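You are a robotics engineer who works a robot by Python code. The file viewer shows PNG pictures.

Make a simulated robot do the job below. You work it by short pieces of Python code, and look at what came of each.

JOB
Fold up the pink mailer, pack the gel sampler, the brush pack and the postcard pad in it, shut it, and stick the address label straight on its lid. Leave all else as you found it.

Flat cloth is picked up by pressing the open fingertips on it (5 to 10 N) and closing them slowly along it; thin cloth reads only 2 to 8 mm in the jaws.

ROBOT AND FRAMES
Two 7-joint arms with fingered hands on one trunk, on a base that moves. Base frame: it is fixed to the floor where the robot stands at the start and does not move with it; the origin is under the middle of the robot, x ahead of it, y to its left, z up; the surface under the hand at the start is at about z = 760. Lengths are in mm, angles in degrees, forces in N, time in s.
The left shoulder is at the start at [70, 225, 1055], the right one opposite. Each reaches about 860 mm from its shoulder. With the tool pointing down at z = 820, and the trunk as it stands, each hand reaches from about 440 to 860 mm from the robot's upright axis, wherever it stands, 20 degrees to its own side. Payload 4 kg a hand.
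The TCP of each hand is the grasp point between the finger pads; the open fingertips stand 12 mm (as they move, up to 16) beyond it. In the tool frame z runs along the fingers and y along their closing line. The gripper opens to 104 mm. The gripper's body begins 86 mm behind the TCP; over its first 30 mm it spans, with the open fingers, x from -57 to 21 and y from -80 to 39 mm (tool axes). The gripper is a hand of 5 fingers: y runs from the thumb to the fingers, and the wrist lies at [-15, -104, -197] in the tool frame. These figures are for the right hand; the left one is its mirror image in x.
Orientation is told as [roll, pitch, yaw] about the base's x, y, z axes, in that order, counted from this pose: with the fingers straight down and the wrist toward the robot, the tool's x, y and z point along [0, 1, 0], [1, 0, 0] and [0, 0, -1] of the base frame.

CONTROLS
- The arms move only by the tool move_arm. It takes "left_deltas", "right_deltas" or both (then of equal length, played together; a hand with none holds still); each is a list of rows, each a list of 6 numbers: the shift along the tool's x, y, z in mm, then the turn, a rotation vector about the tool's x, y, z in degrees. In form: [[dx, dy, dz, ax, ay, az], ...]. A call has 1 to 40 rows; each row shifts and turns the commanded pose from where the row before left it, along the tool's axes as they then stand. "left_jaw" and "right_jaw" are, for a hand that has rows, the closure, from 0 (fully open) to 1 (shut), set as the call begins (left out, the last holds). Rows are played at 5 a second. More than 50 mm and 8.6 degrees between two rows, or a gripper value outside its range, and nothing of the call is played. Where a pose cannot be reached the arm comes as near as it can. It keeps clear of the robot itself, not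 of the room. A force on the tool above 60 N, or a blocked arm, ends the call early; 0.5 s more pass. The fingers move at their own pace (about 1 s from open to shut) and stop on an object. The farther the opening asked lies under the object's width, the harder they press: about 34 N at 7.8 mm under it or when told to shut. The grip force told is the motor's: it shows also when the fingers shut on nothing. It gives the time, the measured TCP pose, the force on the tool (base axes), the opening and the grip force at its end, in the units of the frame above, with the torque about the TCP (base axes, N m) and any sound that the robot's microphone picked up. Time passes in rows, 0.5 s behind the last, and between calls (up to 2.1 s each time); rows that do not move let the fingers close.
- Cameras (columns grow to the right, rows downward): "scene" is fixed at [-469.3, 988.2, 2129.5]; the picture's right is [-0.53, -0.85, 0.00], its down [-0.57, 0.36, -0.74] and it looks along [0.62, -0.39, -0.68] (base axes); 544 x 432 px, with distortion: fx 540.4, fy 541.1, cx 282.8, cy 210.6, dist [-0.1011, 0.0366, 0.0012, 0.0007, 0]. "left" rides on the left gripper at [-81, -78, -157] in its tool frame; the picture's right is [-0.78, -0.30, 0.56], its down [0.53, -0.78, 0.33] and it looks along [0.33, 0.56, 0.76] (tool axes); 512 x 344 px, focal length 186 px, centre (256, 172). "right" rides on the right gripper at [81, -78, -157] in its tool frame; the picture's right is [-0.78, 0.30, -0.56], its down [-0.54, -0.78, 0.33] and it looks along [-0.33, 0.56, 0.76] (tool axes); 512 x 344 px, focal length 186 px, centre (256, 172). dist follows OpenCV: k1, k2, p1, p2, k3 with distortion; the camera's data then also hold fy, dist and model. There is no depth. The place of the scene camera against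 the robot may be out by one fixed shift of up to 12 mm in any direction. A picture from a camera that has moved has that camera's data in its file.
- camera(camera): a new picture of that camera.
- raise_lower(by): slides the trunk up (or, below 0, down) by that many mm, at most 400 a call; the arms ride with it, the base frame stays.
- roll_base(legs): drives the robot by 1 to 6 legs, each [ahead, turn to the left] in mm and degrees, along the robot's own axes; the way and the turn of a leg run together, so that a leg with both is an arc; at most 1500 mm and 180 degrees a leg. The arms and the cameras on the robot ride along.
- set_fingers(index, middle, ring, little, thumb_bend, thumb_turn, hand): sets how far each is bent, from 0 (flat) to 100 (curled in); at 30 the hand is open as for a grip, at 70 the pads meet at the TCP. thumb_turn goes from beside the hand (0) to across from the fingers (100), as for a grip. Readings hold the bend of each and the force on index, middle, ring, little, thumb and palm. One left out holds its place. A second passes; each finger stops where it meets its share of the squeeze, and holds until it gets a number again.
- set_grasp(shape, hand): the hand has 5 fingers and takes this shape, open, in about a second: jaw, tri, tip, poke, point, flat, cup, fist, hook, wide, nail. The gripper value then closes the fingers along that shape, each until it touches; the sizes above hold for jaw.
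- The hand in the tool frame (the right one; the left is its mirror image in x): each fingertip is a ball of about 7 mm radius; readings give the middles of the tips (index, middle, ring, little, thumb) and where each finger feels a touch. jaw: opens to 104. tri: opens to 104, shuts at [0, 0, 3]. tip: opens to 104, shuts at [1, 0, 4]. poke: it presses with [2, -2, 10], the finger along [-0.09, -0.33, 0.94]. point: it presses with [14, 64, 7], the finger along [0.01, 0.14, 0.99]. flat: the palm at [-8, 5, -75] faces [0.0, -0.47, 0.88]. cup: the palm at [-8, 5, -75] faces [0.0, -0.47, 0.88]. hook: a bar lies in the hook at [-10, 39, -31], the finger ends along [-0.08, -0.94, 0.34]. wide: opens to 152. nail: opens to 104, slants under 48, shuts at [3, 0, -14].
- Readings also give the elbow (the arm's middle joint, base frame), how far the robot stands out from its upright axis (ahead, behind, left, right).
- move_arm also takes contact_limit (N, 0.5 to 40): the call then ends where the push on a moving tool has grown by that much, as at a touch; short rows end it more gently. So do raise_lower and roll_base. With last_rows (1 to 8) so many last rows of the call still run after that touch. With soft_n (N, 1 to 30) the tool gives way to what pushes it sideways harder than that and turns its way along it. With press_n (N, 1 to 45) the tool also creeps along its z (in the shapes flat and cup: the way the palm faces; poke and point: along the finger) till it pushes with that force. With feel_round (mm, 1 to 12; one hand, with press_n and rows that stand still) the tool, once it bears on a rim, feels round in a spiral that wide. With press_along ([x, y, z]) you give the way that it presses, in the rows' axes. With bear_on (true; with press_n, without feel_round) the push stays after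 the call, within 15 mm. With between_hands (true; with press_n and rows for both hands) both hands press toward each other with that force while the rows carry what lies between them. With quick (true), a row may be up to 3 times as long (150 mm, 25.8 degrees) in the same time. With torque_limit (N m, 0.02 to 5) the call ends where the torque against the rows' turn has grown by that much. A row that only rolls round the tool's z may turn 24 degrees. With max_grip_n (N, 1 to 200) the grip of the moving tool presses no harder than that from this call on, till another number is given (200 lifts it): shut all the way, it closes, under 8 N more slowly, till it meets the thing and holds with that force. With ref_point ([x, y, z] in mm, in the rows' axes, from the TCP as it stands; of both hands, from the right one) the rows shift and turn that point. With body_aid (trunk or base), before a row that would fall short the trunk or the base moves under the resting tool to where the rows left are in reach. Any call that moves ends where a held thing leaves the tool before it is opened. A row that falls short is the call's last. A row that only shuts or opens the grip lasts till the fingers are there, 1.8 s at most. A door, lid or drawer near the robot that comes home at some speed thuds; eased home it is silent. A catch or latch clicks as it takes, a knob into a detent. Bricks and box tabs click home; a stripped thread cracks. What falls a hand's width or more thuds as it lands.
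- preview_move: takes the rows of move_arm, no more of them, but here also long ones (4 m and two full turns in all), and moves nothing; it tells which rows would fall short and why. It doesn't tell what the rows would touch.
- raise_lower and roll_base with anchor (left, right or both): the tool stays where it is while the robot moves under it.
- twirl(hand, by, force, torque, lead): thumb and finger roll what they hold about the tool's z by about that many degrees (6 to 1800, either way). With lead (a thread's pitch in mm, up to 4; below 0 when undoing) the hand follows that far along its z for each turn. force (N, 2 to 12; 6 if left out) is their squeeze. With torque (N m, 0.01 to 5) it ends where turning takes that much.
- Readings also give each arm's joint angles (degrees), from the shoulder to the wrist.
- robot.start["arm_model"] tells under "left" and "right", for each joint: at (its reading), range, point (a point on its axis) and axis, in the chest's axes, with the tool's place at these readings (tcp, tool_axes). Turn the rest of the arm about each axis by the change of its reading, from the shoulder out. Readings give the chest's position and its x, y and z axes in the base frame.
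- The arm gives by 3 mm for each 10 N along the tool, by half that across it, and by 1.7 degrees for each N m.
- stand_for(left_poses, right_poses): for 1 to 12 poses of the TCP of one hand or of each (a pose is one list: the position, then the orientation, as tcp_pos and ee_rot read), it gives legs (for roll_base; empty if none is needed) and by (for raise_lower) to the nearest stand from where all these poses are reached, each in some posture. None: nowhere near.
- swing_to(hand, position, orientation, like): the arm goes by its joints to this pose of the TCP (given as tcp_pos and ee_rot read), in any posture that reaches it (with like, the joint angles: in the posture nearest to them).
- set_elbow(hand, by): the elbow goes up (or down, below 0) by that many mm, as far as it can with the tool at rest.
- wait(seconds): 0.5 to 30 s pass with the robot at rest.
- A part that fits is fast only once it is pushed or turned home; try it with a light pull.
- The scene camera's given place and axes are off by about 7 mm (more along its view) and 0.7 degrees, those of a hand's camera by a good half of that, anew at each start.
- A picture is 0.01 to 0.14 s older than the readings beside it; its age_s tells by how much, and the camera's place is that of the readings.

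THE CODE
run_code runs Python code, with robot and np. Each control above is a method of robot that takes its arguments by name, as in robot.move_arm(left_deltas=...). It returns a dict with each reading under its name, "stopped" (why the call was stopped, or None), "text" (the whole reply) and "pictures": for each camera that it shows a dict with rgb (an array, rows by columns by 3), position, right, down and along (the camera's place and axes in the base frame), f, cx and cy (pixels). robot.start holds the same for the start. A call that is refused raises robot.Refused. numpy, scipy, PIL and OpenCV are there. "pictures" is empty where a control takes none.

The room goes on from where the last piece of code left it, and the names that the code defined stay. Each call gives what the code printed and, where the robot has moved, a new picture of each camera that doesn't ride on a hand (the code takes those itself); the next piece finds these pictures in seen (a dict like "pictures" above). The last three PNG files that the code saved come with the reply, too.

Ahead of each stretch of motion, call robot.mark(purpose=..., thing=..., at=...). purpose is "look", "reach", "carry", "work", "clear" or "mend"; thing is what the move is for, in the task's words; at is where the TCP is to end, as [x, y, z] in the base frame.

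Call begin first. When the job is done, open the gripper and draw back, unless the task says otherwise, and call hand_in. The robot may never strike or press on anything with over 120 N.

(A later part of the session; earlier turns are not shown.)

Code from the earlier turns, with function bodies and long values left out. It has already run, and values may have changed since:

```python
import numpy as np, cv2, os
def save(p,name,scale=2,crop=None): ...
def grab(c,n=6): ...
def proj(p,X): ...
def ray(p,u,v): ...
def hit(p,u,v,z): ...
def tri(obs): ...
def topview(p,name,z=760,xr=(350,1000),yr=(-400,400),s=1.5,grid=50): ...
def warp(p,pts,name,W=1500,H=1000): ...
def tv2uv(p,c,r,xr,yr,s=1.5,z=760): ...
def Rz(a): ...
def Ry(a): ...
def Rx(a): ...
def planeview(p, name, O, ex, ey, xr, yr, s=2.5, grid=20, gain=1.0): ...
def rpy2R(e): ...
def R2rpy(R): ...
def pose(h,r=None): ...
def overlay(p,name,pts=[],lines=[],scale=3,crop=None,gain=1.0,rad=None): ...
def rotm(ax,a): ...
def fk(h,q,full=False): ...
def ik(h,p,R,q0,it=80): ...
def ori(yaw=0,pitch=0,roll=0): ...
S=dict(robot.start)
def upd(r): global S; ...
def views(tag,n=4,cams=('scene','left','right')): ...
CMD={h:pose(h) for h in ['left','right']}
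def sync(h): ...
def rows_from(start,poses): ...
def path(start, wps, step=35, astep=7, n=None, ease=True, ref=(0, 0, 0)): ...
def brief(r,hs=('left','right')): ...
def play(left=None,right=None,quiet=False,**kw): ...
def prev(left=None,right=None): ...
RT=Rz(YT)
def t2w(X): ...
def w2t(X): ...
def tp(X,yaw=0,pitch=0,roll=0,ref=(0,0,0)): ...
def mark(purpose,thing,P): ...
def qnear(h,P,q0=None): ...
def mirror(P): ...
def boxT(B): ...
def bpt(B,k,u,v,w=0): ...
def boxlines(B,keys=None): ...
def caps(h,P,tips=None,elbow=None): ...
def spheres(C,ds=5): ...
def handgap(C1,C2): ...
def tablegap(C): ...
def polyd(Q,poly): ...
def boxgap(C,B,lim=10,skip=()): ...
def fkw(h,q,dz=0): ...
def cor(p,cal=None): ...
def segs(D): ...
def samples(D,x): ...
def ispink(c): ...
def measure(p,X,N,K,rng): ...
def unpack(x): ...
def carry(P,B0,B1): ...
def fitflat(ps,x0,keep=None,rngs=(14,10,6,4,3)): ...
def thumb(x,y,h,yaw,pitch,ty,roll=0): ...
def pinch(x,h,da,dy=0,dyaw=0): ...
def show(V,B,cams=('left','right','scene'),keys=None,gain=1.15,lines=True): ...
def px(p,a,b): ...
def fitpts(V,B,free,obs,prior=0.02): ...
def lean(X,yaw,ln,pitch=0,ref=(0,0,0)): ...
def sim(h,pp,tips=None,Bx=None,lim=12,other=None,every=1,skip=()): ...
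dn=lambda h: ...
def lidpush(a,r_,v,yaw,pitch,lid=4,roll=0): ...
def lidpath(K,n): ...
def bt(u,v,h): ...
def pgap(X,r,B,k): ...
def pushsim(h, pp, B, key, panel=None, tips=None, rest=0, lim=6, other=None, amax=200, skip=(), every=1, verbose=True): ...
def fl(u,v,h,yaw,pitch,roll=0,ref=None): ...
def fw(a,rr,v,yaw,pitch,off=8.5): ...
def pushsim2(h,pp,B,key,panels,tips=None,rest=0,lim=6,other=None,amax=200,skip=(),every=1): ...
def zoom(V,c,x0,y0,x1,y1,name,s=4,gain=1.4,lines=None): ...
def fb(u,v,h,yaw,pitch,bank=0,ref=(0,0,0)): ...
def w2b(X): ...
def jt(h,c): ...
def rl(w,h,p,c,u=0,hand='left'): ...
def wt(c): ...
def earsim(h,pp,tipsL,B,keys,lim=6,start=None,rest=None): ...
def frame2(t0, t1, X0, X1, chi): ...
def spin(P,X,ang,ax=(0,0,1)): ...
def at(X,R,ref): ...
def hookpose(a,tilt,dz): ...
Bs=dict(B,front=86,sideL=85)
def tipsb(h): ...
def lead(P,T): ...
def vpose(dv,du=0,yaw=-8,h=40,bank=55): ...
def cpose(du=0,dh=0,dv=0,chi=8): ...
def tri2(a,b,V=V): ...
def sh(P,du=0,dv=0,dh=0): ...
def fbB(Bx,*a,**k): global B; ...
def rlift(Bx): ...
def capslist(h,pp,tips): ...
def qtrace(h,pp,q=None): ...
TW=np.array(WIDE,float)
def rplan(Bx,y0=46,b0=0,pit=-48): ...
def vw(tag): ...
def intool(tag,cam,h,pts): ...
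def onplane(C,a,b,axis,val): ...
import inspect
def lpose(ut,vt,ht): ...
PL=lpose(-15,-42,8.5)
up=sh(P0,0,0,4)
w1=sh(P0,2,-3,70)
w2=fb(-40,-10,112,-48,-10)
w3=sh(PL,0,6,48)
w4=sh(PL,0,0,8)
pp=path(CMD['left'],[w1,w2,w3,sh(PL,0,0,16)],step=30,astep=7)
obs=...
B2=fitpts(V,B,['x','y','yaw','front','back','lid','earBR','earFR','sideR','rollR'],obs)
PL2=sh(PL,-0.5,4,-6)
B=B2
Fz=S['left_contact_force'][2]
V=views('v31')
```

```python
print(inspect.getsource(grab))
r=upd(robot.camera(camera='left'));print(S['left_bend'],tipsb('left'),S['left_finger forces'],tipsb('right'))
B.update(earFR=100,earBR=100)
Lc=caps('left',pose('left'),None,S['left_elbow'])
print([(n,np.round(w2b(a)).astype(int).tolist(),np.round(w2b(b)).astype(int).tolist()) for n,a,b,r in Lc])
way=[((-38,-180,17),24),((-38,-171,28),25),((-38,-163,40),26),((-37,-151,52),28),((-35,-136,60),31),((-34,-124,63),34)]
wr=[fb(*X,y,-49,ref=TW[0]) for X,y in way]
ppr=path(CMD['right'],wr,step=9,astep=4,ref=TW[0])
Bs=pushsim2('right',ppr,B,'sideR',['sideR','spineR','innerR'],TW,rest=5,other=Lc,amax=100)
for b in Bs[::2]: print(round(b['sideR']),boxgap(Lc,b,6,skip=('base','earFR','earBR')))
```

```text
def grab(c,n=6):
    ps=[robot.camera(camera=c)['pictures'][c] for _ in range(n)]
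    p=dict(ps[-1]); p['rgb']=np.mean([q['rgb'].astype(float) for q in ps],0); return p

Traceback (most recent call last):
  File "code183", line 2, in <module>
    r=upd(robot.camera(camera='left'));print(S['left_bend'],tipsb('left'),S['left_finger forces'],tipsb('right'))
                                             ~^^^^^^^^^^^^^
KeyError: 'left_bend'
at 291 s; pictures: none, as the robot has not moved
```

```python
print(list(S.keys()))
S=dict(V['S'])
B.update(earFR=100,earBR=100)
LT=jt('left',0.95);LT[4]=S['left_fingertips'][4]
Lc=caps('left',pose('left'),LT,S['left_elbow'])
print([(n,np.round(w2b(a)).astype(int).tolist(),np.round(w2b(b)).astype(int).tolist()) for n,a,b,r in Lc])
way=[((-38,-180,17),24),((-38,-171,28),25),((-38,-163,40),26),((-37,-151,52),28),((-35,-136,60),31),((-34,-124,63),34)]
wr=[fb(*X,y,-49,ref=TW[0]) for X,y in way]
ppr=path(CMD['right'],wr,step=9,astep=4,ref=TW[0])
Bs=pushsim2('right',ppr,B,'sideR',['sideR','spineR','innerR'],TW,rest=5,other=Lc,amax=100)
for b in Bs[::2]: print(round(b['sideR']),boxgap(Lc,b,6,skip=('base','earFR','earBR')))
```

```text
['stopped', 'text', 'taken', 'pictures']
[('f0p', [-21, -81, 114], [-18, -106, 82]), ('f0', [-18, -106, 82], [-17, -104, 41]), ('f1p', [-3, -82, 115], [-1, -108, 82]), ('f1', [-1, -108, 82], [0, -103, 41]), ('f2p', [14, -79, 115], [16, -105, 85]), ('f2', [16, -105, 85], [16, -101, 45]), ('f3p', [29, -71, 120], [30, -95, 93]), ('f3', [30, -95, 93], [31, -97, 57]), ('thenar', [-18, -30, 93], [-18, -30, 78]), ('thumb', [-17, -31, 62], [-14, -41, 13]), ('palm', [-16, 0, 125], [-21, -78, 116]), ('palm', [-1, 0, 126], [4, -77, 116]), ('palm', [14, 1, 126], [29, -75, 116]), ('flange', [-4, 38, 145], [-6, 88, 170]), ('cam', [-104, 52, 150], [-104, 52, 150]), ('stalk', [-19, 52, 152], [-100, 46, 147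]), ('forearm', [-6, 88, 170], [-252, 279, 153])]
0 sideR 14 f0 spineR [ -33 -189] d0 | [-21  23 -15 103  -6  10  22] e0 tab 2.7 f2p  hands 79 f0 f0
1 sideR 18 f0 sideR [ -36 -186] d1 | [-22  22 -15 104  -6   9  21] e0 tab 5.7 f2p  hands 73.8 f0 f0
2 sideR 22 f0 sideR [ -38 -181] d0 | [-22  21 -15 105  -7   8  20] e0 tab 9.6 f1  hands 67.6 f0 f0
3 sideR 29 f0 sideR [ -38 -177] d1 | [-22  22 -15 107  -7   7  20] e0 tab 15.3 f2p  hands 61.2 f0 f0
4 sideR 36 f0 sideR [ -38 -176] d0 | [-22  22 -16 108  -6   6  20] e0 tab 21.7 f2p  hands 55.3 f0 f0
5 sideR 44 f0 sideR [ -38 -176] d1 | [-21  23 -17 109  -6   5  20] e0 tab 27.5 palm  hands 50.5 f0 f0
6 sideR 51 f0 sideR [ -38 -176] d1 | [-21  24 -17 110  -6   4  21] e0 tab 31.2 palm  hands 45.4 f0 f0
7 sideR 58 f0 sideR [ -37 -176] d0 | [-20  25 -18 111  -6   3  21] e0 tab 34.8 palm  hands 39.5 f0 f0
8 sideR 66 f0 sideR [ -37 -176] d1 | [-19  26 -19 112  -5   2  21] e0 tab 37.6 palm  hands 33.1 f0 f0
9 sideR 73 f0 sideR [ -36 -176] d1 | [-18  27 -21 112  -5   1  22] e0 tab 39.8 palm  hands 26 f0 f0
10 sideR 80 f0 sideR [ -35 -175] d0 | [-16  29 -23 112  -4   1  23] e0 tab 41.3 palm  hands 18.8 f0 f0
11 sideR 86 f0 sideR [ -34 -175] d1 | [-14  30 -24 111  -3   1  23] e0 tab 41.9 palm  hands 13.2 f0 f0
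12 sideR 89 f0 sideR [ -34 -175] d1 | [-14  31 -25 111  -3   1  24] e0 tab 42.1 palm  hands 10.5 f0 f0
14 
22 
36 
51 
66 
80 innerR/f1p:4.8 innerR/f2p:5.8
89 sideR/f1:0.5 sideR/f1p:0.8 sideR/f0p:1.5 sideR/f0:1.6 sideR/f2:3 sideR/f2p:4.3 spineR/f1p:-4.5 spineR/f0p:-3 spineR/f1:-2.2 spineR/f2p:-1.2 spineR/f0:-0.7 spineR/f2:0.5 innerR/palm:-6.9 innerR/f1p:-6.6 innerR/f2p:-6.1 innerR/f0p:-5 innerR/f1:-4.3 innerR/f2:-3.8 innerR/f0:-2.7 innerR/f3p:-2.7 innerR/f3:-0.4
at 291 s; pictures: none, as the robot has not moved
```

```python
way=[((-38,-180,17),24,-49),((-38,-171,28),25,-49),((-38,-163,40),26,-50),((-37,-151,52),28,-51),((-35,-136,60),31,-52),((-34,-127,62.5),33,-52)]
wr=[fb(*X,y,p,ref=TW[0]) for X,y,p in way]
ppr=path(CMD['right'],wr,step=6,astep=4,ref=TW[0])
print(np.round(qtrace('right',ppr)[::3]).astype(int))
mark('work','pink mailer right side wall',ppr[-1])
r=play(right=ppr,contact_limit=7)
print(S['left_bend'],tipsb('left'),tipsb('right'))
V=views('v32');B['sideR']=84;show(V,B)
```

```text
[[-21  24 -15 103  -6  10  22   0]
 [-22  21 -15 105  -7   8  20   0]
 [-22  22 -16 108  -6   6  20   0]
 [-21  23 -17 109  -6   6  20   0]
 [-19  25 -19 109  -5   6  20   0]
 [-16  27 -22 109  -4   6  21   0]]
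t 294.7 stopped None
  left tcp [683.2 -92.4 799. ] T [ 21.  -34.1  38.7] err [1.9 0.  7.2] 0.5 F [1.2 2.4 8.9] w 58.1 ff [0.2, 3.2, 0.1, 0.7, 8.4, 0.0] q [42, 23, -52, 82, 98, -55, -62]
  right tcp [ 647.7 -165.3  749.2] T [-34.4 -93.3 -11.1] err [-1.   0.7  0.4] 0.7 F [-1.4 -4.  -0.8] w 151.7 ff [4.4, 0.0, 0.0, 0.1, 0.1, 0.0] q [-15, 27, -23, 109, -6, 6, 24]
   left_touch [None, [9.5, 29.7, -1.0], None, [55.0, 12.3, -31.7], [-3.8, -69.8, 6.0]]
   right_touch [[7.3, 90.0, -9.7], None, None, None, None]
   right joints allow a turn about the tool's z of [40.0, -260.0]
[68.0, 69.0, 67.0, 67.0, 38.0, 100.0] [[-15.7, -102.9, 39.6], [-0.3, -101.9, 39.2], [16.7, -102.4, 43.6], [37.7, -93.0, 53.4], [-13.9, -37.4, 10.9]] [[-33.8, -129.5, 64.1], [-25.1, -142.3, 62.7], [-18.9, -156.7, 65.5], [-24.7, -183.2, 74.0], [-117.2, -186.7, -67.9]]
at 295 s; pictures: scene, a.png, b.png, c.png
```

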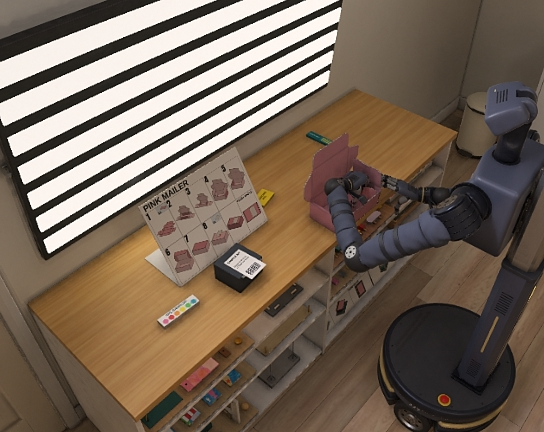

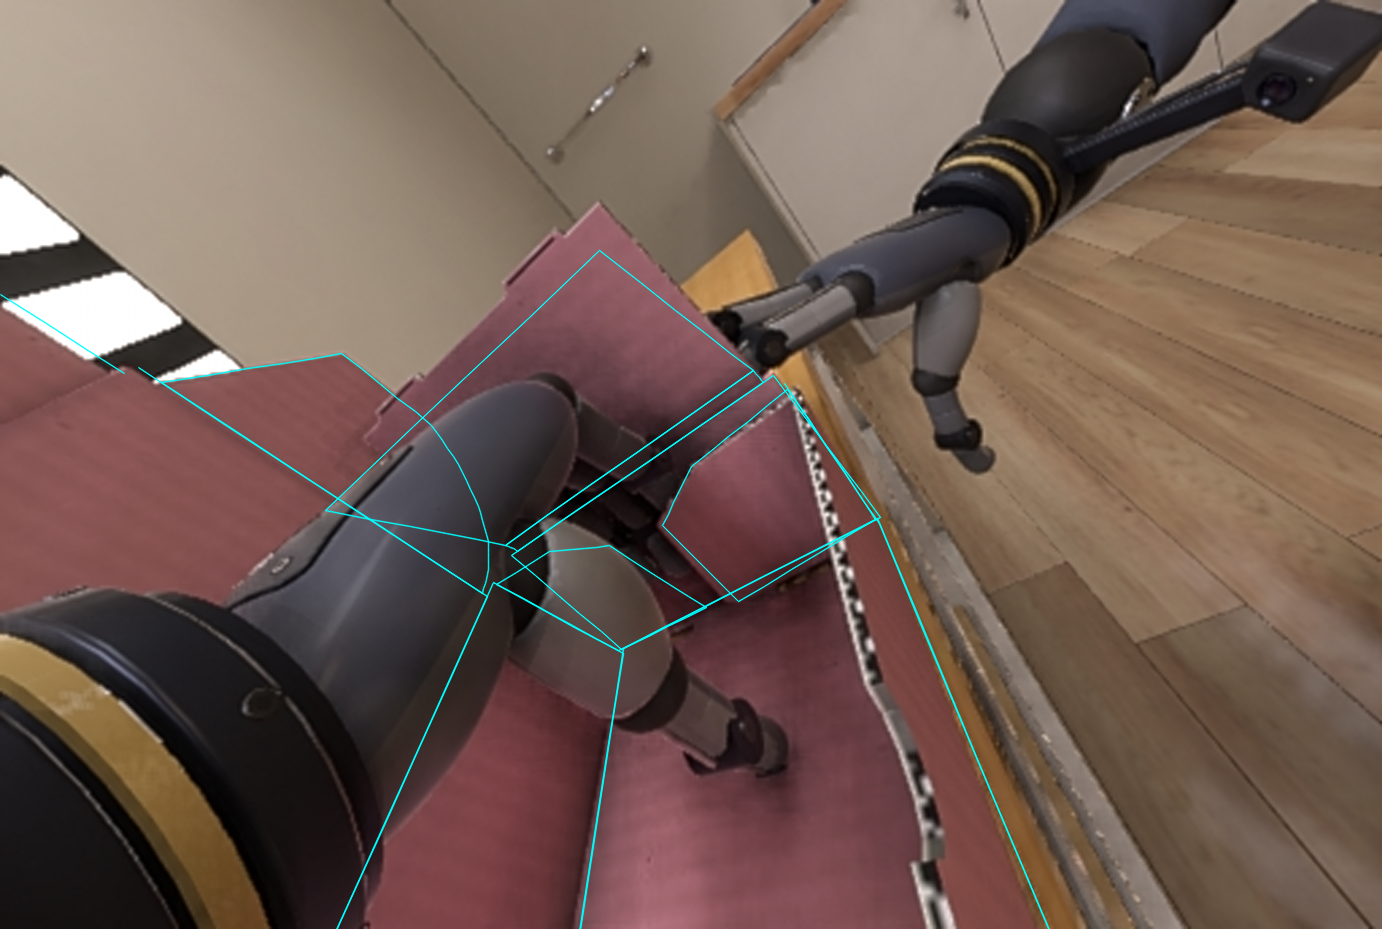

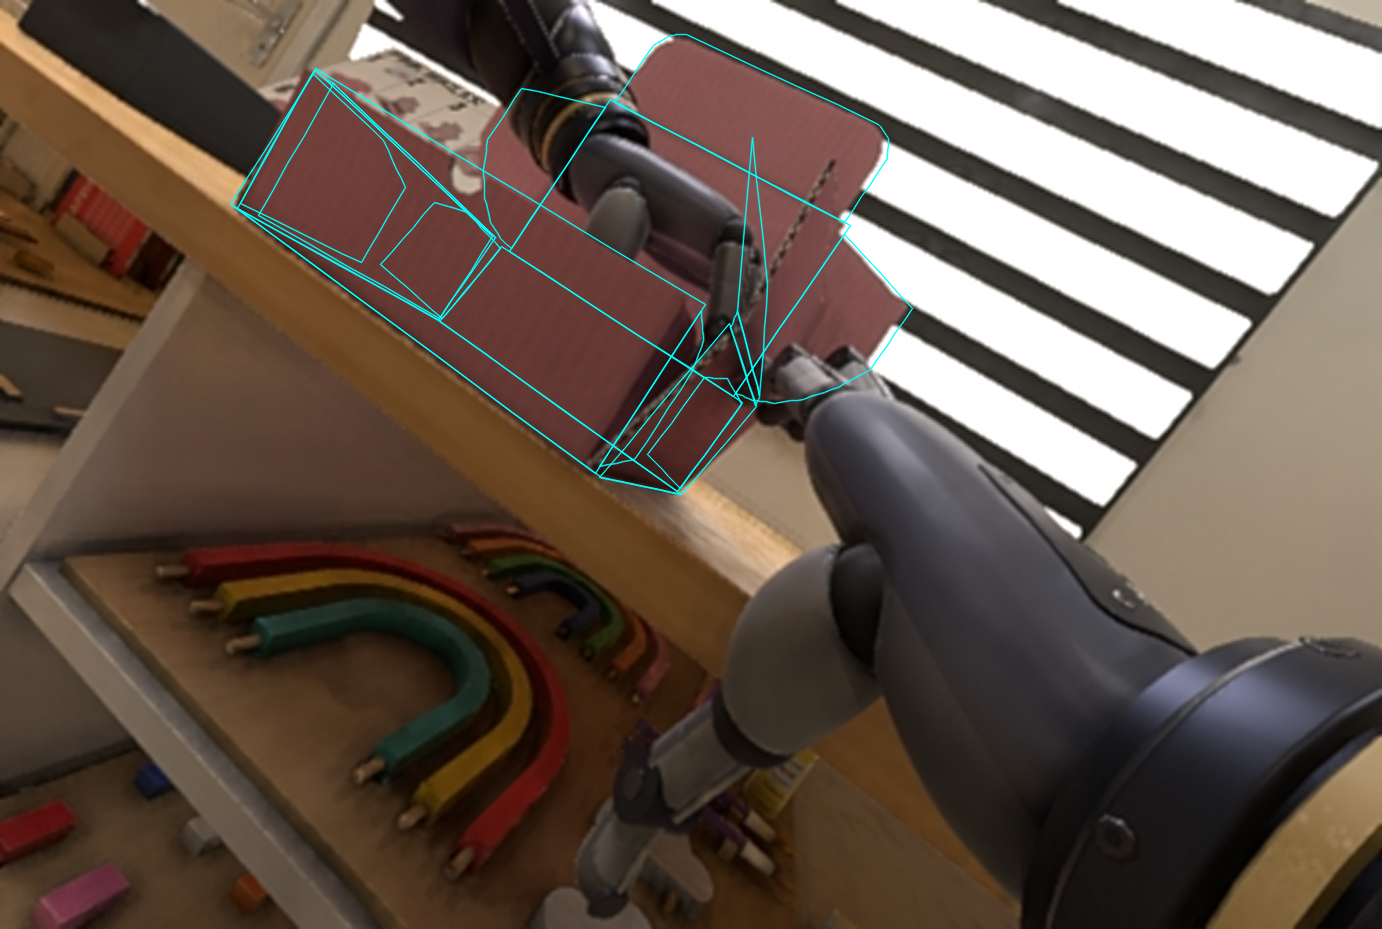

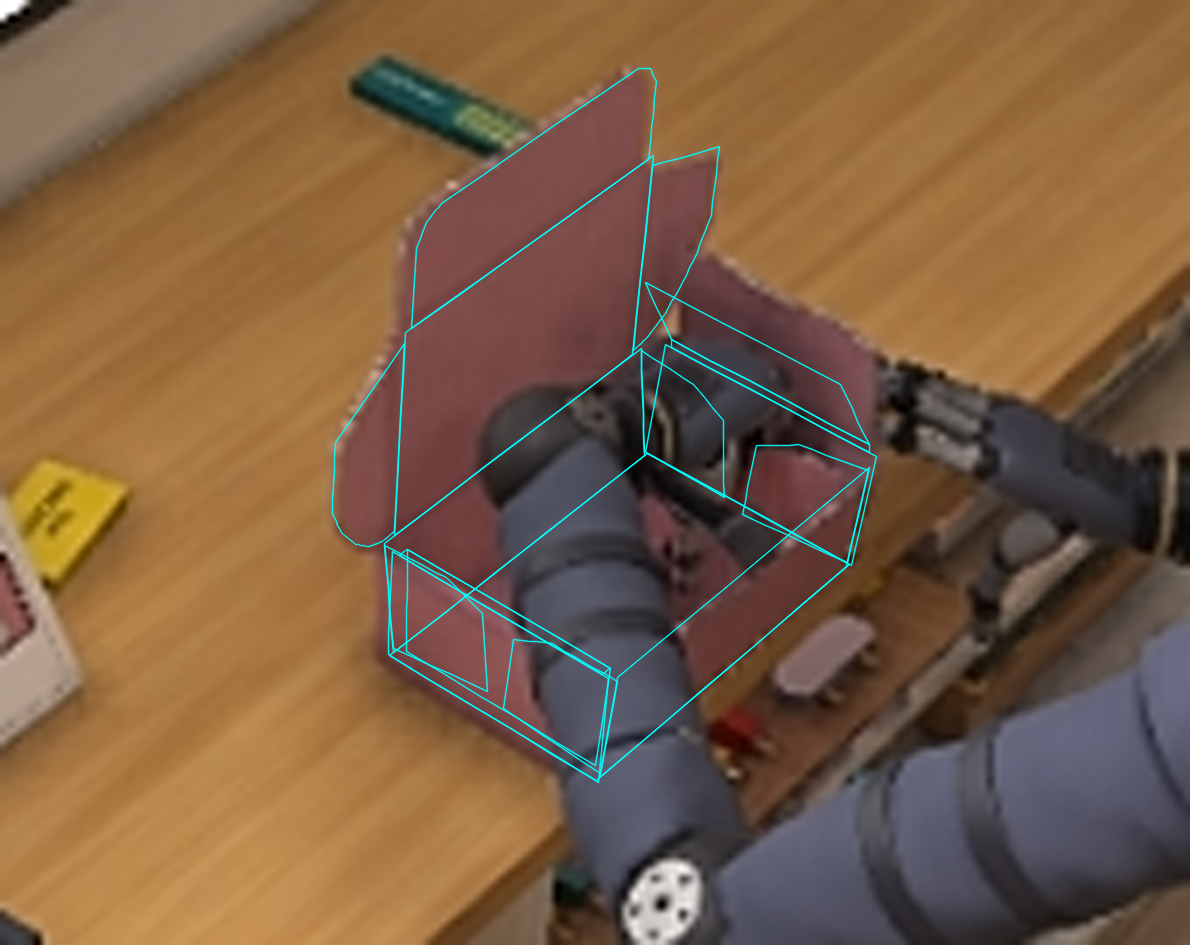

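```python
mark('work','pink mailer ears',pose('left'))
r=upd(robot.set_fingers(index=88,middle=88,ring=88,little=88,hand='left'));brief(r);print(S['left_bend'],tipsb('left'))
V=views('v33');show(V,B,lines=False)
```

```text
t 296.0 stopped None
  left tcp [681.6 -93.1 798.8] T [ 19.3 -34.3  38.5] err [ 0.1 -0.2  7. ] 0.7 F [ 0.4 -0.8  6.3] w 44.2 ff [0.4, 1.1, 0.4, 0.0, 6.3, 0.0] q [42, 23, -52, 82, 98, -55, -62]
  right tcp [ 649.2 -165.4  750.8] T [-33.  -93.8  -9.5] err [0.4 0.1 2. ] 0.4 F [-0.  -2.1 -1.1] w 151.7 ff [2.8, 0.0, 0.0, 0.1, 0.0, 0.0] q [-15, 27, -23, 109, -5, 6, 24]
   left_mean force [-0.06, 1.22, 7.44]
   left_touch [[-6.2, -12.2, -7.6], [9.6, 41.4, -26.3], [29.8, -18.0, -17.4], None, [5.0, -72.4, 2.8]]
   right_mean force [1.39, -3.23, -0.43]
   right_touch [[11.6, 89.4, -9.3], None, None, None, None]
[76.0, 74.0, 79.0, 74.0, 30.0, 100.0] [[-17.0, -85.0, 39.9], [-3.0, -89.2, 40.5], [11.9, -72.6, 46.7], [26.6, -83.8, 52.2], [-14.8, -33.5, 11.1]]
at 297 s; pictures: scene, a.png, b.png, c.png
```

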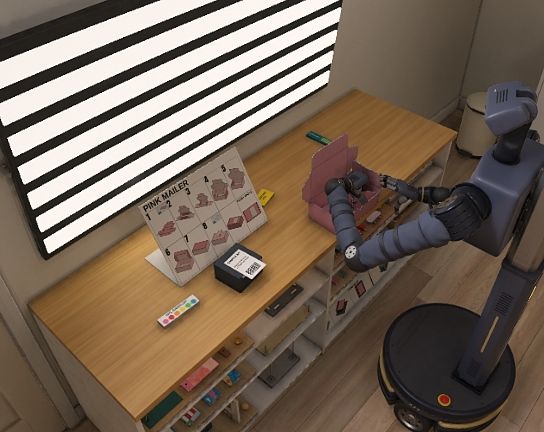

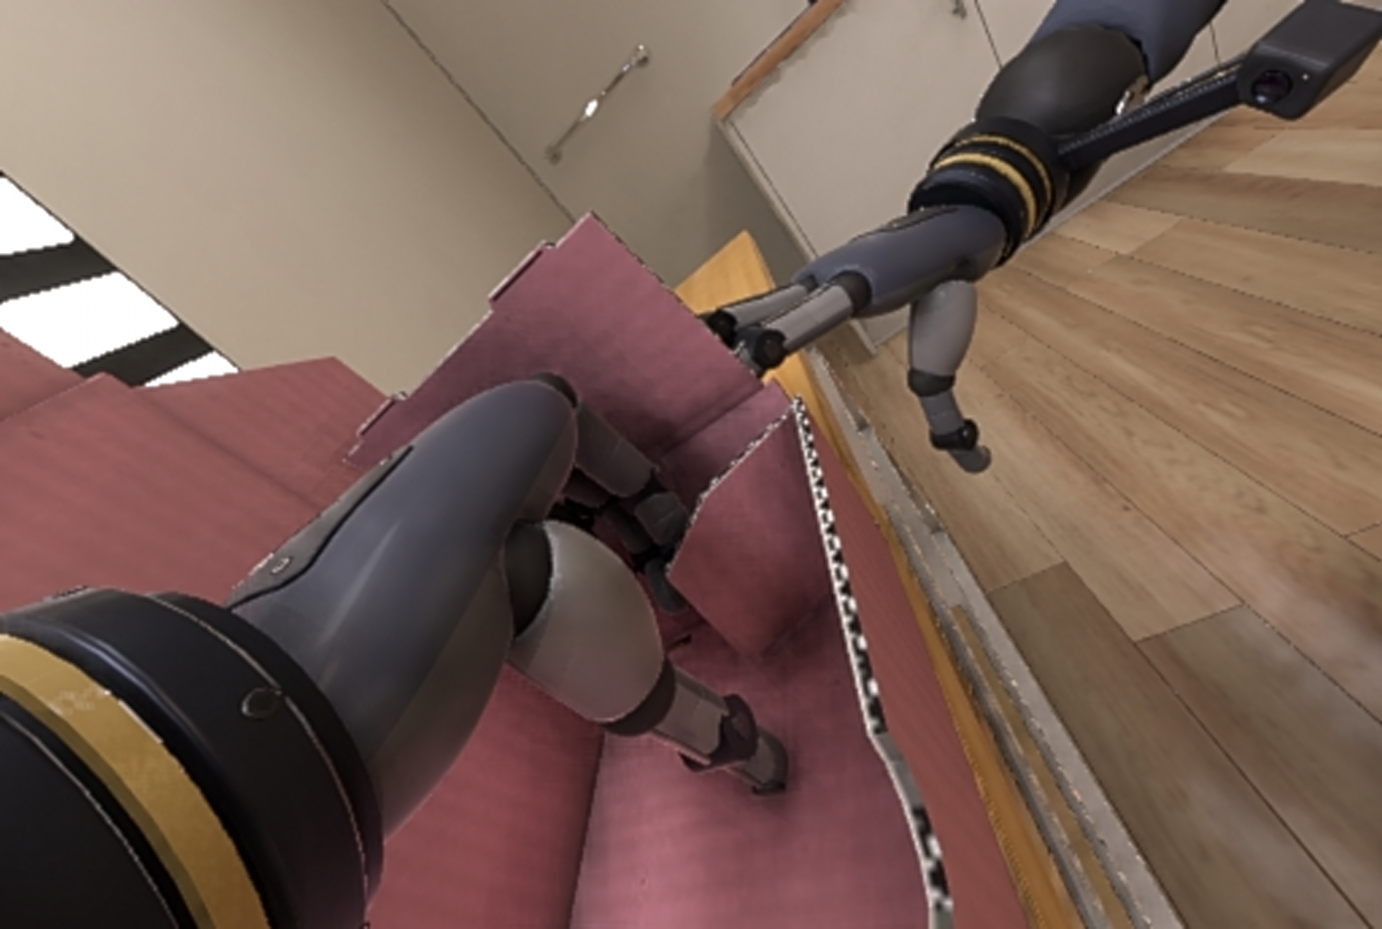

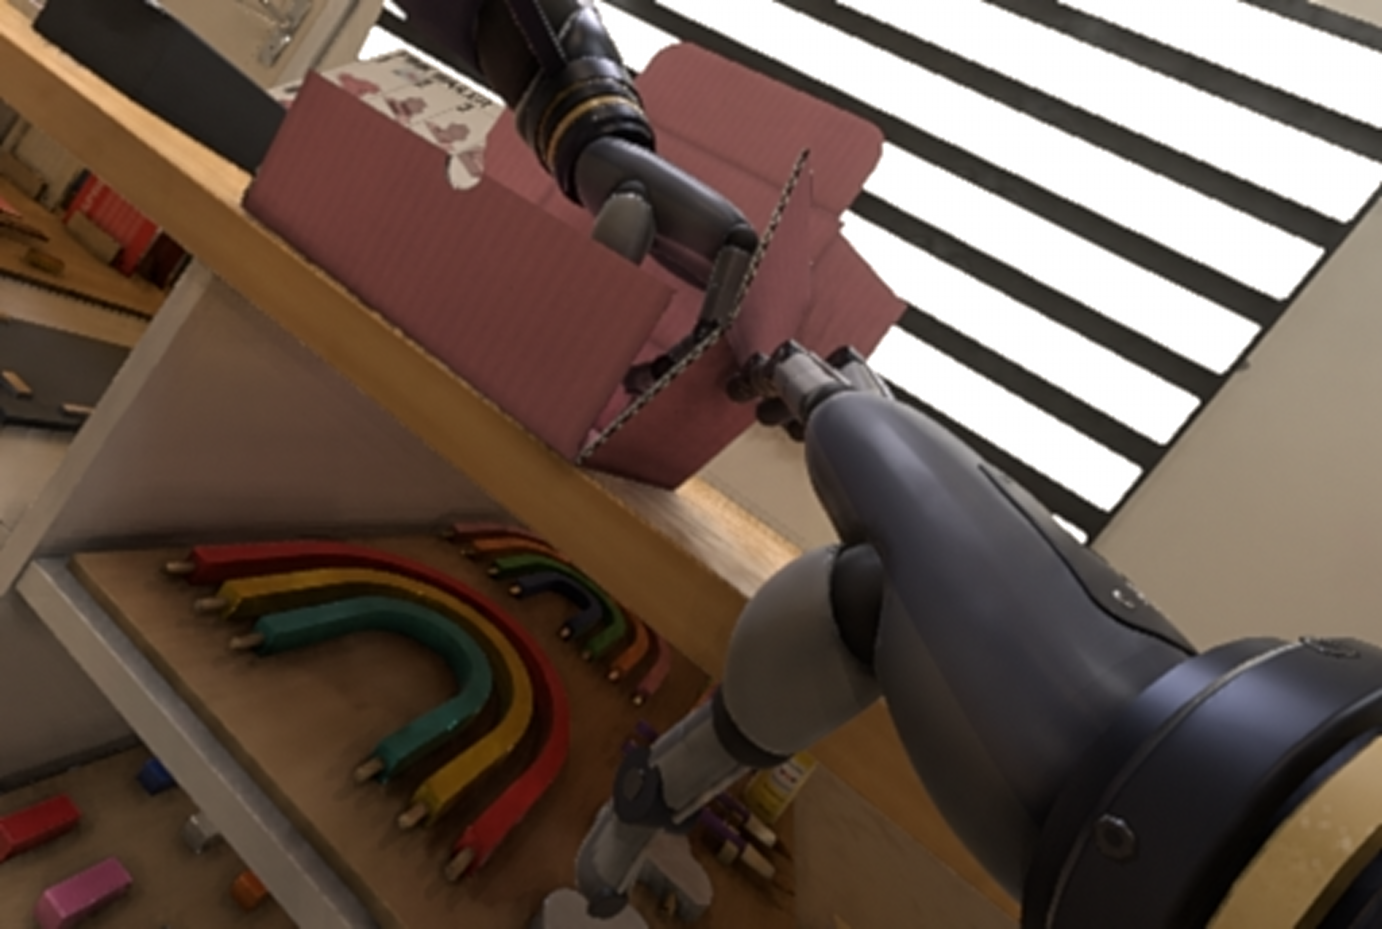

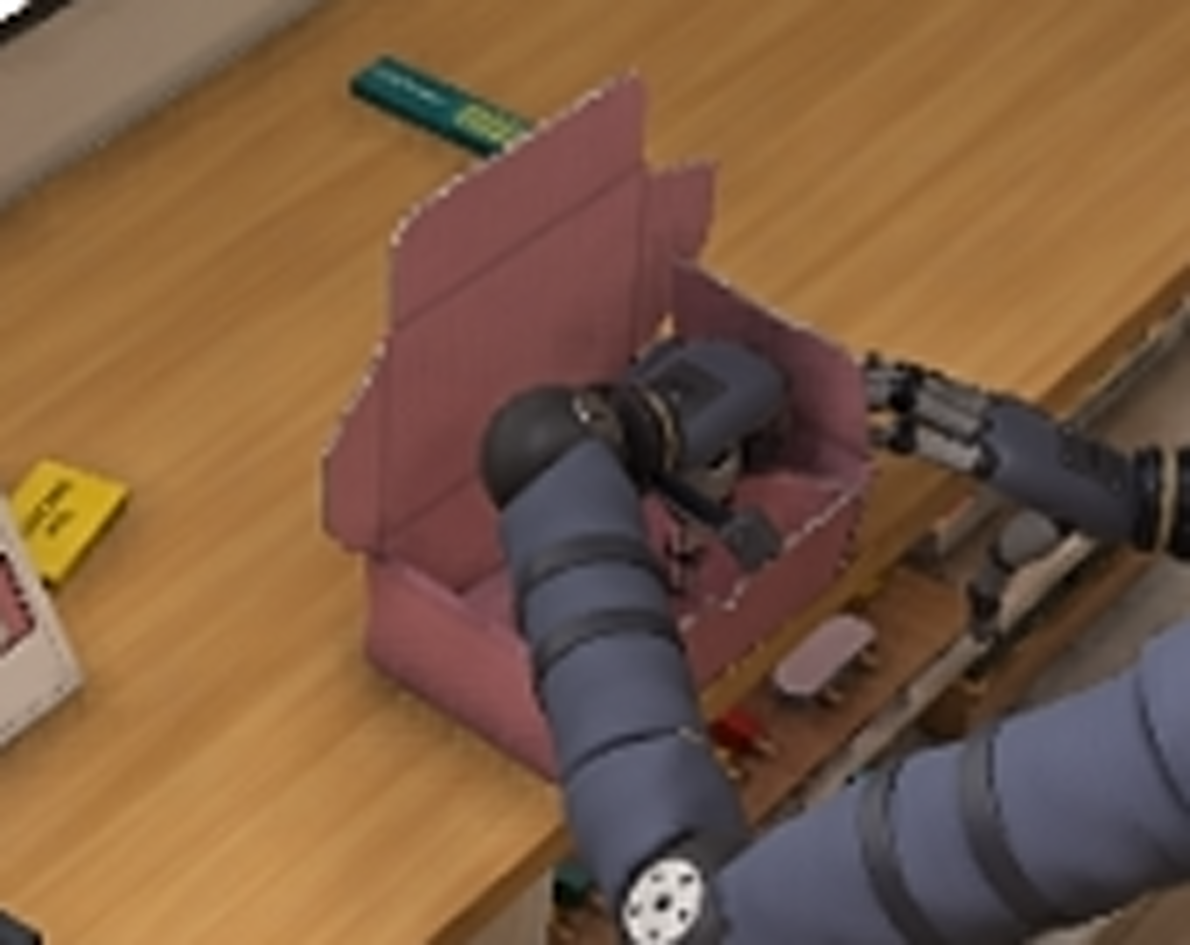

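```python
obs=[('right','front',-142.4,-109.8,673,291),('right','sideR',-70.3,-112.7,582,459),('right','sideR',-70.3,-186,728,325),('right','innerR',-63,-263.5,806,152),('right','base',-69,112.7,243,203),('right','front',-142.4,109.8,313,68),('right','base',69,-112.7,678,488),
('left','innerR',-63,-263.5,590,213),('left','innerR',63,-263.5,345,460),('left','front',-142.4,-109.8,799,400),('left','sideR',-70.3,-186,773,382),('left','earFR',-124,-174,668,572),('left','earFR',-73,-174,756,655),('left','lid',275.5,-102,106,376),('left','wingR',248,-165,333,357),
('scene','base',69,112.7,367,657),('scene','innerR',63,-263.5,672,262)]
B=fitpts(V,B,['x','y','yaw','front','back','lid','earFR','sideR','rollR','roll','z'],obs)
show(V,B);print(tipsb('left'),tipsb('right'))
```

```text
{'x': 36.6, 'y': 69.2, 'yaw': -2.9, 'front': 84.0, 'back': 83.0, 'lid': 8.2, 'earFR': 115.8, 'sideR': 75.9, 'rollR': 27.3, 'roll': -0.2, 'z': 0.3} res [2.6, -1.2, -1.0, 0.8, -0.6, 0.9, 1.3, -1.3, 0.2, 0.8, 0.3, -0.1, -1.2, 0.2, 0.6, 0.3, -0.5, 0.6, -0.1, -0.9, 1.7, 0.0, -0.1, 0.3, -2.6, 0.4, 0.3, -0.1, -1.0, -0.2, 0.5, 0.4, -0.0, -0.9]
[[-16.9, -96.1, 39.9], [-2.8, -99.9, 40.5], [11.7, -82.9, 46.7], [26.6, -93.7, 52.2], [-16.2, -44.5, 11.1]] [[-33.0, -138.5, 64.0], [-21.9, -153.6, 64.2], [-15.4, -167.8, 67.0], [-20.3, -194.5, 75.8], [-112.7, -201.5, -66.1]]
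at 297 s; pictures: a.png, b.png, c.png
```

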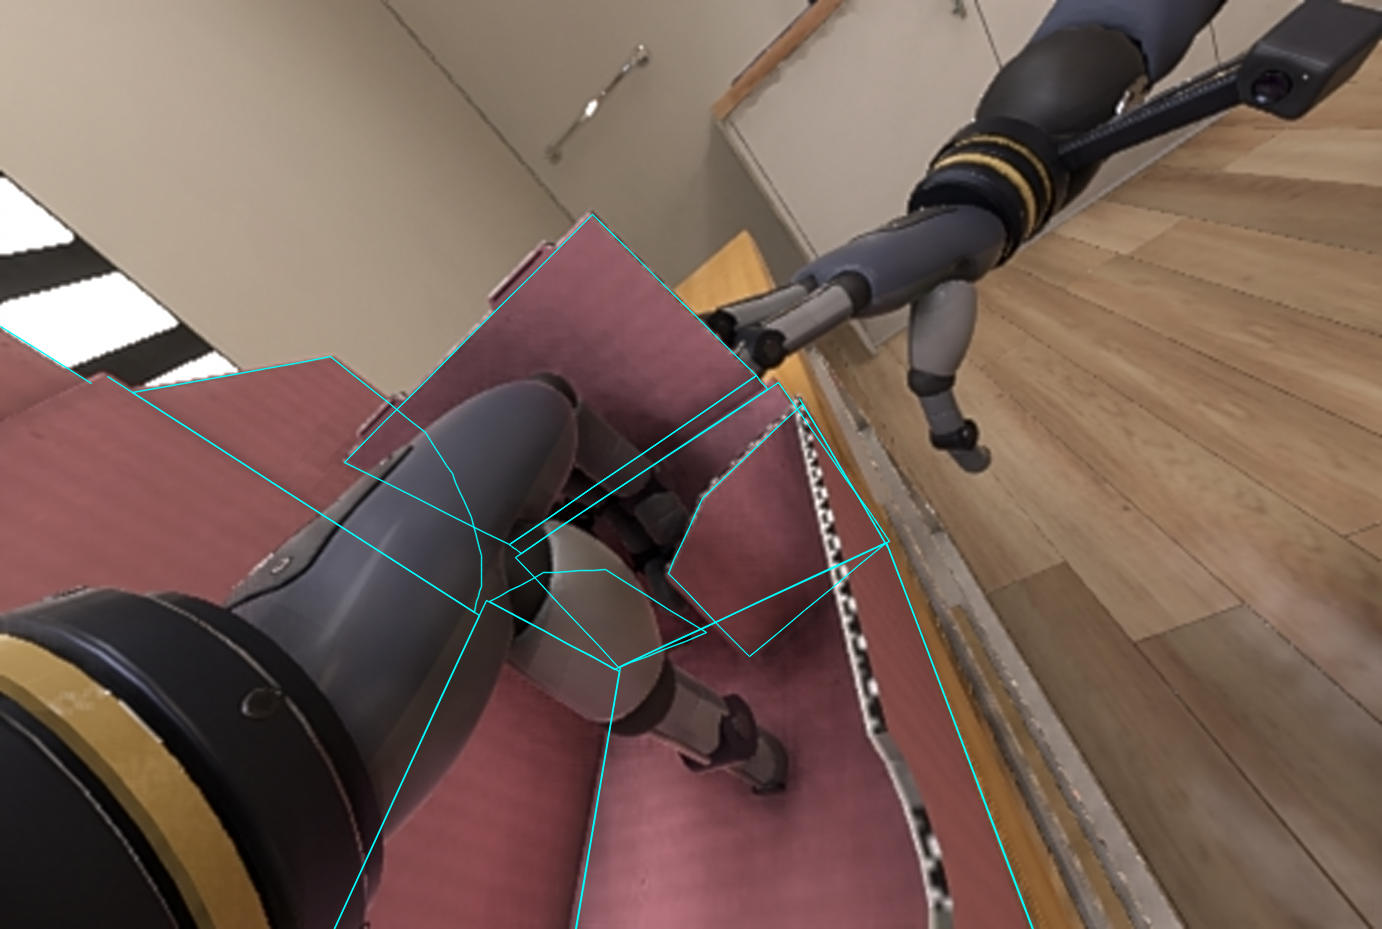

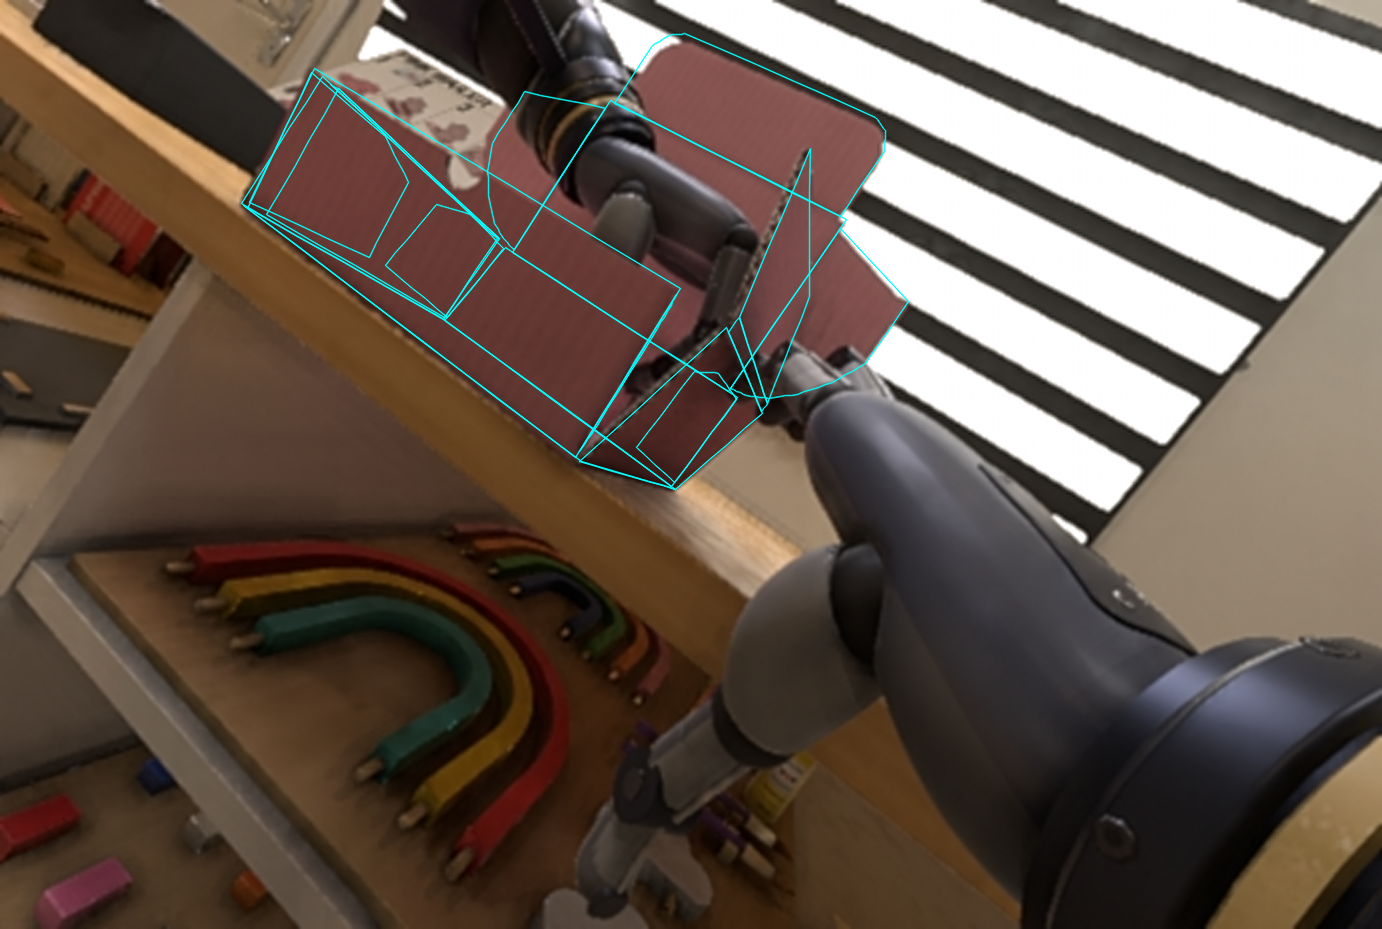

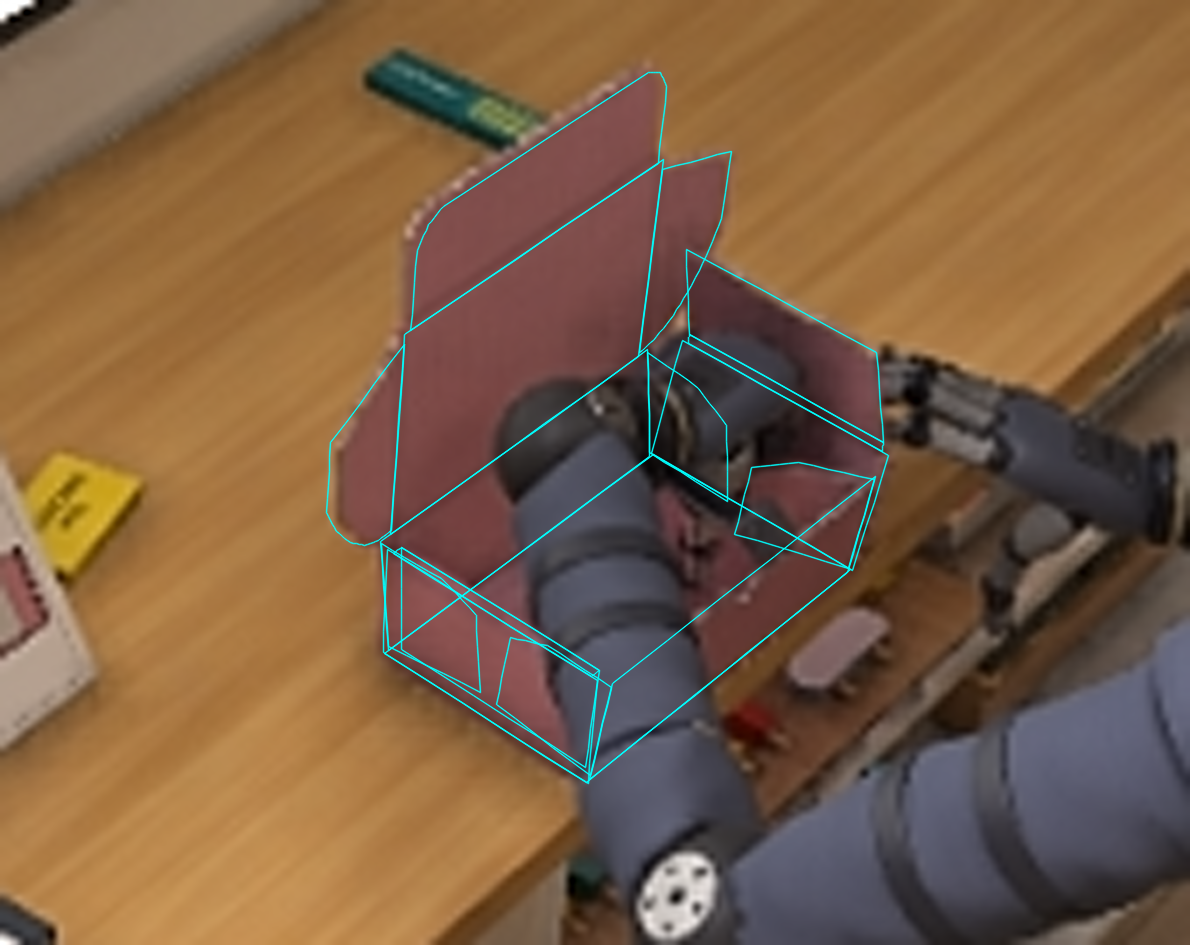

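```python
B['roll']=0;B['z']=1
Pth=pose('left');Xth=Pth[0]+Pth[1]@np.array(S['left_fingertips'][4])
axl=Pth[1][:,0]   # tool x
Lp=spin(CMD['left'],Xth,11,axl)
def pitch_of(P):
    z=RT.T@P[1][:,2];return np.degrees(np.arctan2(np.hypot(z[0],z[1]),-z[2]))
print(pitch_of(CMD['left']),pitch_of(Lp))
Lp=sh(Lp,0,0,-2)
Rp=sh(CMD['right'],0,15,1)
def rr(w,h,p,c,u=0,yaw=89): return fb(u,-(112.7-w),h,yaw,p,0,ref=wt(c)[1])
def rth(w,h,p,c,u=0,yaw=89): return fb(u,-(112.7-w),h,yaw,p,0,ref=wt(c)[4])
a1=fb(-36,-160,56,36,-52,ref=TW[0])
a2=fb(-42,-205,75,42,-54,ref=TW[0])
a3=fb(-30,-232,140,58,-56,ref=TW[0])
PRE=rth(-135,22,-58,0,u=-6)
ppr=path(Rp,[a1,a2,a3,PRE],step=24,astep=5,ref=TW[0])
Br=dict(B,sideR=42,rollR=30)
sim('right',ppr,TW,Br,lim=12)
ppl=path(CMD['left'],[Lp],n=6)
sim('left',ppl[-1:],None,B,lim=15)
prev(right=path(CMD['right'],[Rp],n=6)+ppr)
```

```text
27.000000000000007 16.000336588211653
0 [-34 -88 -14] [-14  27 -24 108  -6   6  23] e0 tab 35.2 palm sideR/f0p:1.4 sideR/f1p:2.7 sideR/f2:4.1 sideR/f1:5.9 sideR/f0:7.7 sideR/f2p:10.1 spineR/f1p:-4 spineR/f2:-1.7 spineR/f1:0.9 spineR/f0p:3.9 spineR/f2p:4.2 spineR/f0:7.9 innerR/f1p:-9.1 innerR/f2:-7.2 innerR/f1:-3.5 innerR/f2p:0.6 innerR/f3:2.3 innerR/f0p:4.6 innerR/f0:8.6 
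1 [ -36 -105  -17] [-15  30 -23 108  -5   8  24] e0 tab 32.3 palm sideR/f0p:-2 sideR/f0:-1.3 sideR/f1:-0.4 sideR/f2:5.6 sideR/f1p:11.2 spineR/f0p:-6.5 spineR/f0:-6.3 spineR/f1:-5.3 spineR/f2:-0.7 spineR/f1p:5.5 innerR/f1:-7.8 innerR/f0p:-6.7 innerR/f0:-6.5 innerR/f2:-2.9 innerR/f1p:2.1 
2 [ -38 -126  -17] [-15  34 -23 107  -3  12  26] e0 tab 32.6 palm sideR/f0:-0 sideR/f1:8.6 spineR/f0:-5.7 spineR/f1:3.2 innerR/f0:-7.8 innerR/f1:2 innerR/f0p:12 
3 [ -40 -149   -9] [-15  40 -22 106  -1  17  29] e0 tab 39.5 palm innerR/f0:8 
4 [ -40 -164    2] [-14  45 -23 106   1  20  32] e0 tab 41.8 thumb  
5 [ -34 -176   21] [-10  51 -26 105   2  24  37] e0 tab 32.8 thumb  
6 [ -27 -186   43] [ -4  57 -29 104   2  29  42] e0 tab 21.8 thumb  
7 [ -21 -192   60] [  1  60 -33 102   1  33  47] e0 tab 11.7 thumb  
8 [ -17 -193   67] [  7  61 -37  99  -1  38  51] e0 tab 5.9 thumb  
9 [ -14 -190   72] [ 13  61 -41  96  -4  43  56] e0 tab 4.5 thumb  
10 [  -9 -184   76] [ 19  60 -44  92  -7  48  60] e0 tab 7.9 thumb  
11 [  -3 -175   80] [ 24  57 -47  88 -11  52  64] e0 tab 11 thumb  
12 [   4 -162   82] [ 29  54 -50  84 -13  57  67] e0 tab 13.2 thumb  
13 [  11 -146   84] [ 34  50 -53  80 -16  61  70] e0 tab 14.6 thumb  
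14 [  18 -131   84] [ 37  47 -55  75 -18  65  71] e0 tab 14.9 thumb  
15 [  22 -122   84] [ 39  45 -56  73 -19  66  72] e0 tab 14.8 thumb  
0 [ 19 -37  18] [ 47  21 -58  82  88 -57 -52] e0 tab -5.5 thumb base/thumb:-6.5 base/f1:12.1 base/f0:12.5 earFR/f0:4.6 earFR/thenar:13.4 earFR/f1:14.2 earBR/f3:-7.5 earBR/f2:-7 earBR/f3p:-3.6 earBR/f2p:2.2 earBR/f1:2.3 earBR/palm:7 earBR/f1p:14 sideR/f1p:-7.7 sideR/f1:-5.4 sideR/f0p:-4.6 sideR/f0:-2.3 sideR/f2p:1.1 sideR/f2:3.4 sideR/f3p:7.4 sideR/f3:9.7 spineR/f1p:2.5 spineR/f0p:4.9 spineR/f2p:9 spineR/f1:10 spineR/f3p:10.3 spineR/f0:12.1 spineR/f3:12.6 spineR/f2:14.4 spineR/palm:14.6 innerR/f1p:4.9 innerR/palm:5.1 innerR/f0p:6.9 innerR/f2p:10.7 innerR/f3p:12.9 
preview 22 rows: every row is in reach
right fingertips at the last pose, as now bent (base frame): [[696.0, -147.0, 924.0], [713.0, -142.0, 924.0], [730.0, -142.0, 926.0], [753.0, -156.0, 932.0], [723.0, -231.0, 784.0]]
at 297 s; pictures: scene
```

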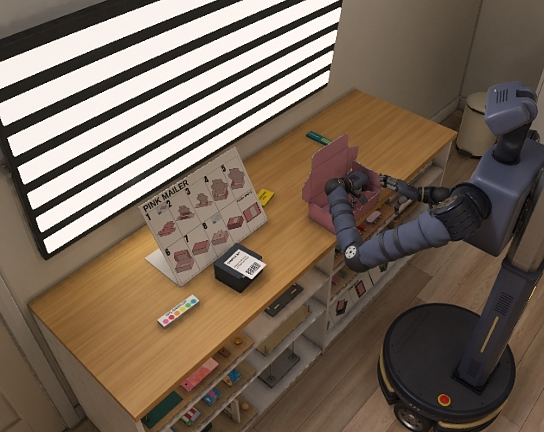

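```python
Lp=sh(spin(CMD['left'],Xth,-11,axl),0,0,-2);print(pitch_of(Lp))
a1=fb(-36,-165,58,36,-52,ref=TW[0])
a2=fb(-48,-208,88,41,-54,ref=TW[0])
a3=fb(-38,-222,158,56,-56,ref=TW[0])
PRE=rth(-135,26,-59,0,u=-6)
ppr=path(Rp,[a1,a2,a3,PRE],step=24,astep=5,ref=TW[0])
sim('right',ppr[3:],TW,Br,lim=12)
ppl=path(CMD['left'],[Lp],n=6)
sim('left',ppl[-1:],None,dict(B,sideR=88),lim=6,skip=('earFR','earBR'))
pr=path(CMD['right'],[Rp],n=6)+[Rp]+ppr
prev(left=ppl,right=pr)
```

```text
37.99965308244756
0 [ -43 -146   -7] [-16  38 -21 108  -1  14  28] e0 tab 43.1 palm innerR/f0:5 
1 [ -47 -162    8] [-17  43 -20 109   0  17  30] e0 tab 50.8 thumb  
2 [ -45 -169   26] [-15  48 -21 110   2  19  34] e0 tab 46.3 thumb  
3 [ -40 -175   51] [-11  55 -23 110   3  22  38] e0 tab 37.1 thumb  
4 [ -33 -180   74] [ -5  60 -27 109   4  26  43] e0 tab 29.2 thumb  
5 [ -27 -182   82] [  1  62 -32 106   3  31  47] e0 tab 25.1 thumb  
6 [ -21 -182   84] [  8  63 -37 103   0  36  52] e0 tab 20.4 thumb  
7 [ -15 -179   86] [ 14  62 -41  98  -4  41  57] e0 tab 17.9 thumb  
8 [  -9 -173   87] [ 20  60 -45  94  -7  46  61] e0 tab 18.5 thumb  
9 [  -2 -165   88] [ 25  57 -48  90 -10  51  64] e0 tab 19.1 thumb  
10 [   5 -155   89] [ 30  54 -51  85 -13  56  67] e0 tab 19.3 thumb  
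11 [  13 -142   89] [ 34  50 -53  80 -15  61  69] e0 tab 19.3 thumb  
12 [  19 -130   89] [ 38  47 -55  75 -17  65  71] e0 tab 19 thumb  
13 [  22 -123   89] [ 39  45 -56  73 -18  67  71] e0 tab 18.8 thumb  
0 [ 19 -29  41] [ 36  21 -44  79 108 -57 -75] e0 tab -5.4 thumb base/thumb:-6.4 spineR/f1p:3.1 spineR/f1:5.4 spineR/f0p:5.8 innerR/f1p:1.1 innerR/f1:3.4 innerR/f0p:4.7 
preview 24 rows: every row is in reach
left fingertips at the last pose, as now bent (base frame): [[669.0, -72.0, 804.0], [686.0, -74.0, 804.0], [695.0, -56.0, 811.0], [714.0, -66.0, 815.0], [664.0, -38.0, 764.0]]
right fingertips at the last pose, as now bent (base frame): [[696.0, -149.0, 930.0], [713.0, -144.0, 929.0], [730.0, -144.0, 931.0], [753.0, -158.0, 937.0], [723.0, -231.0, 787.0]]
at 297 s; pictures: scene
```

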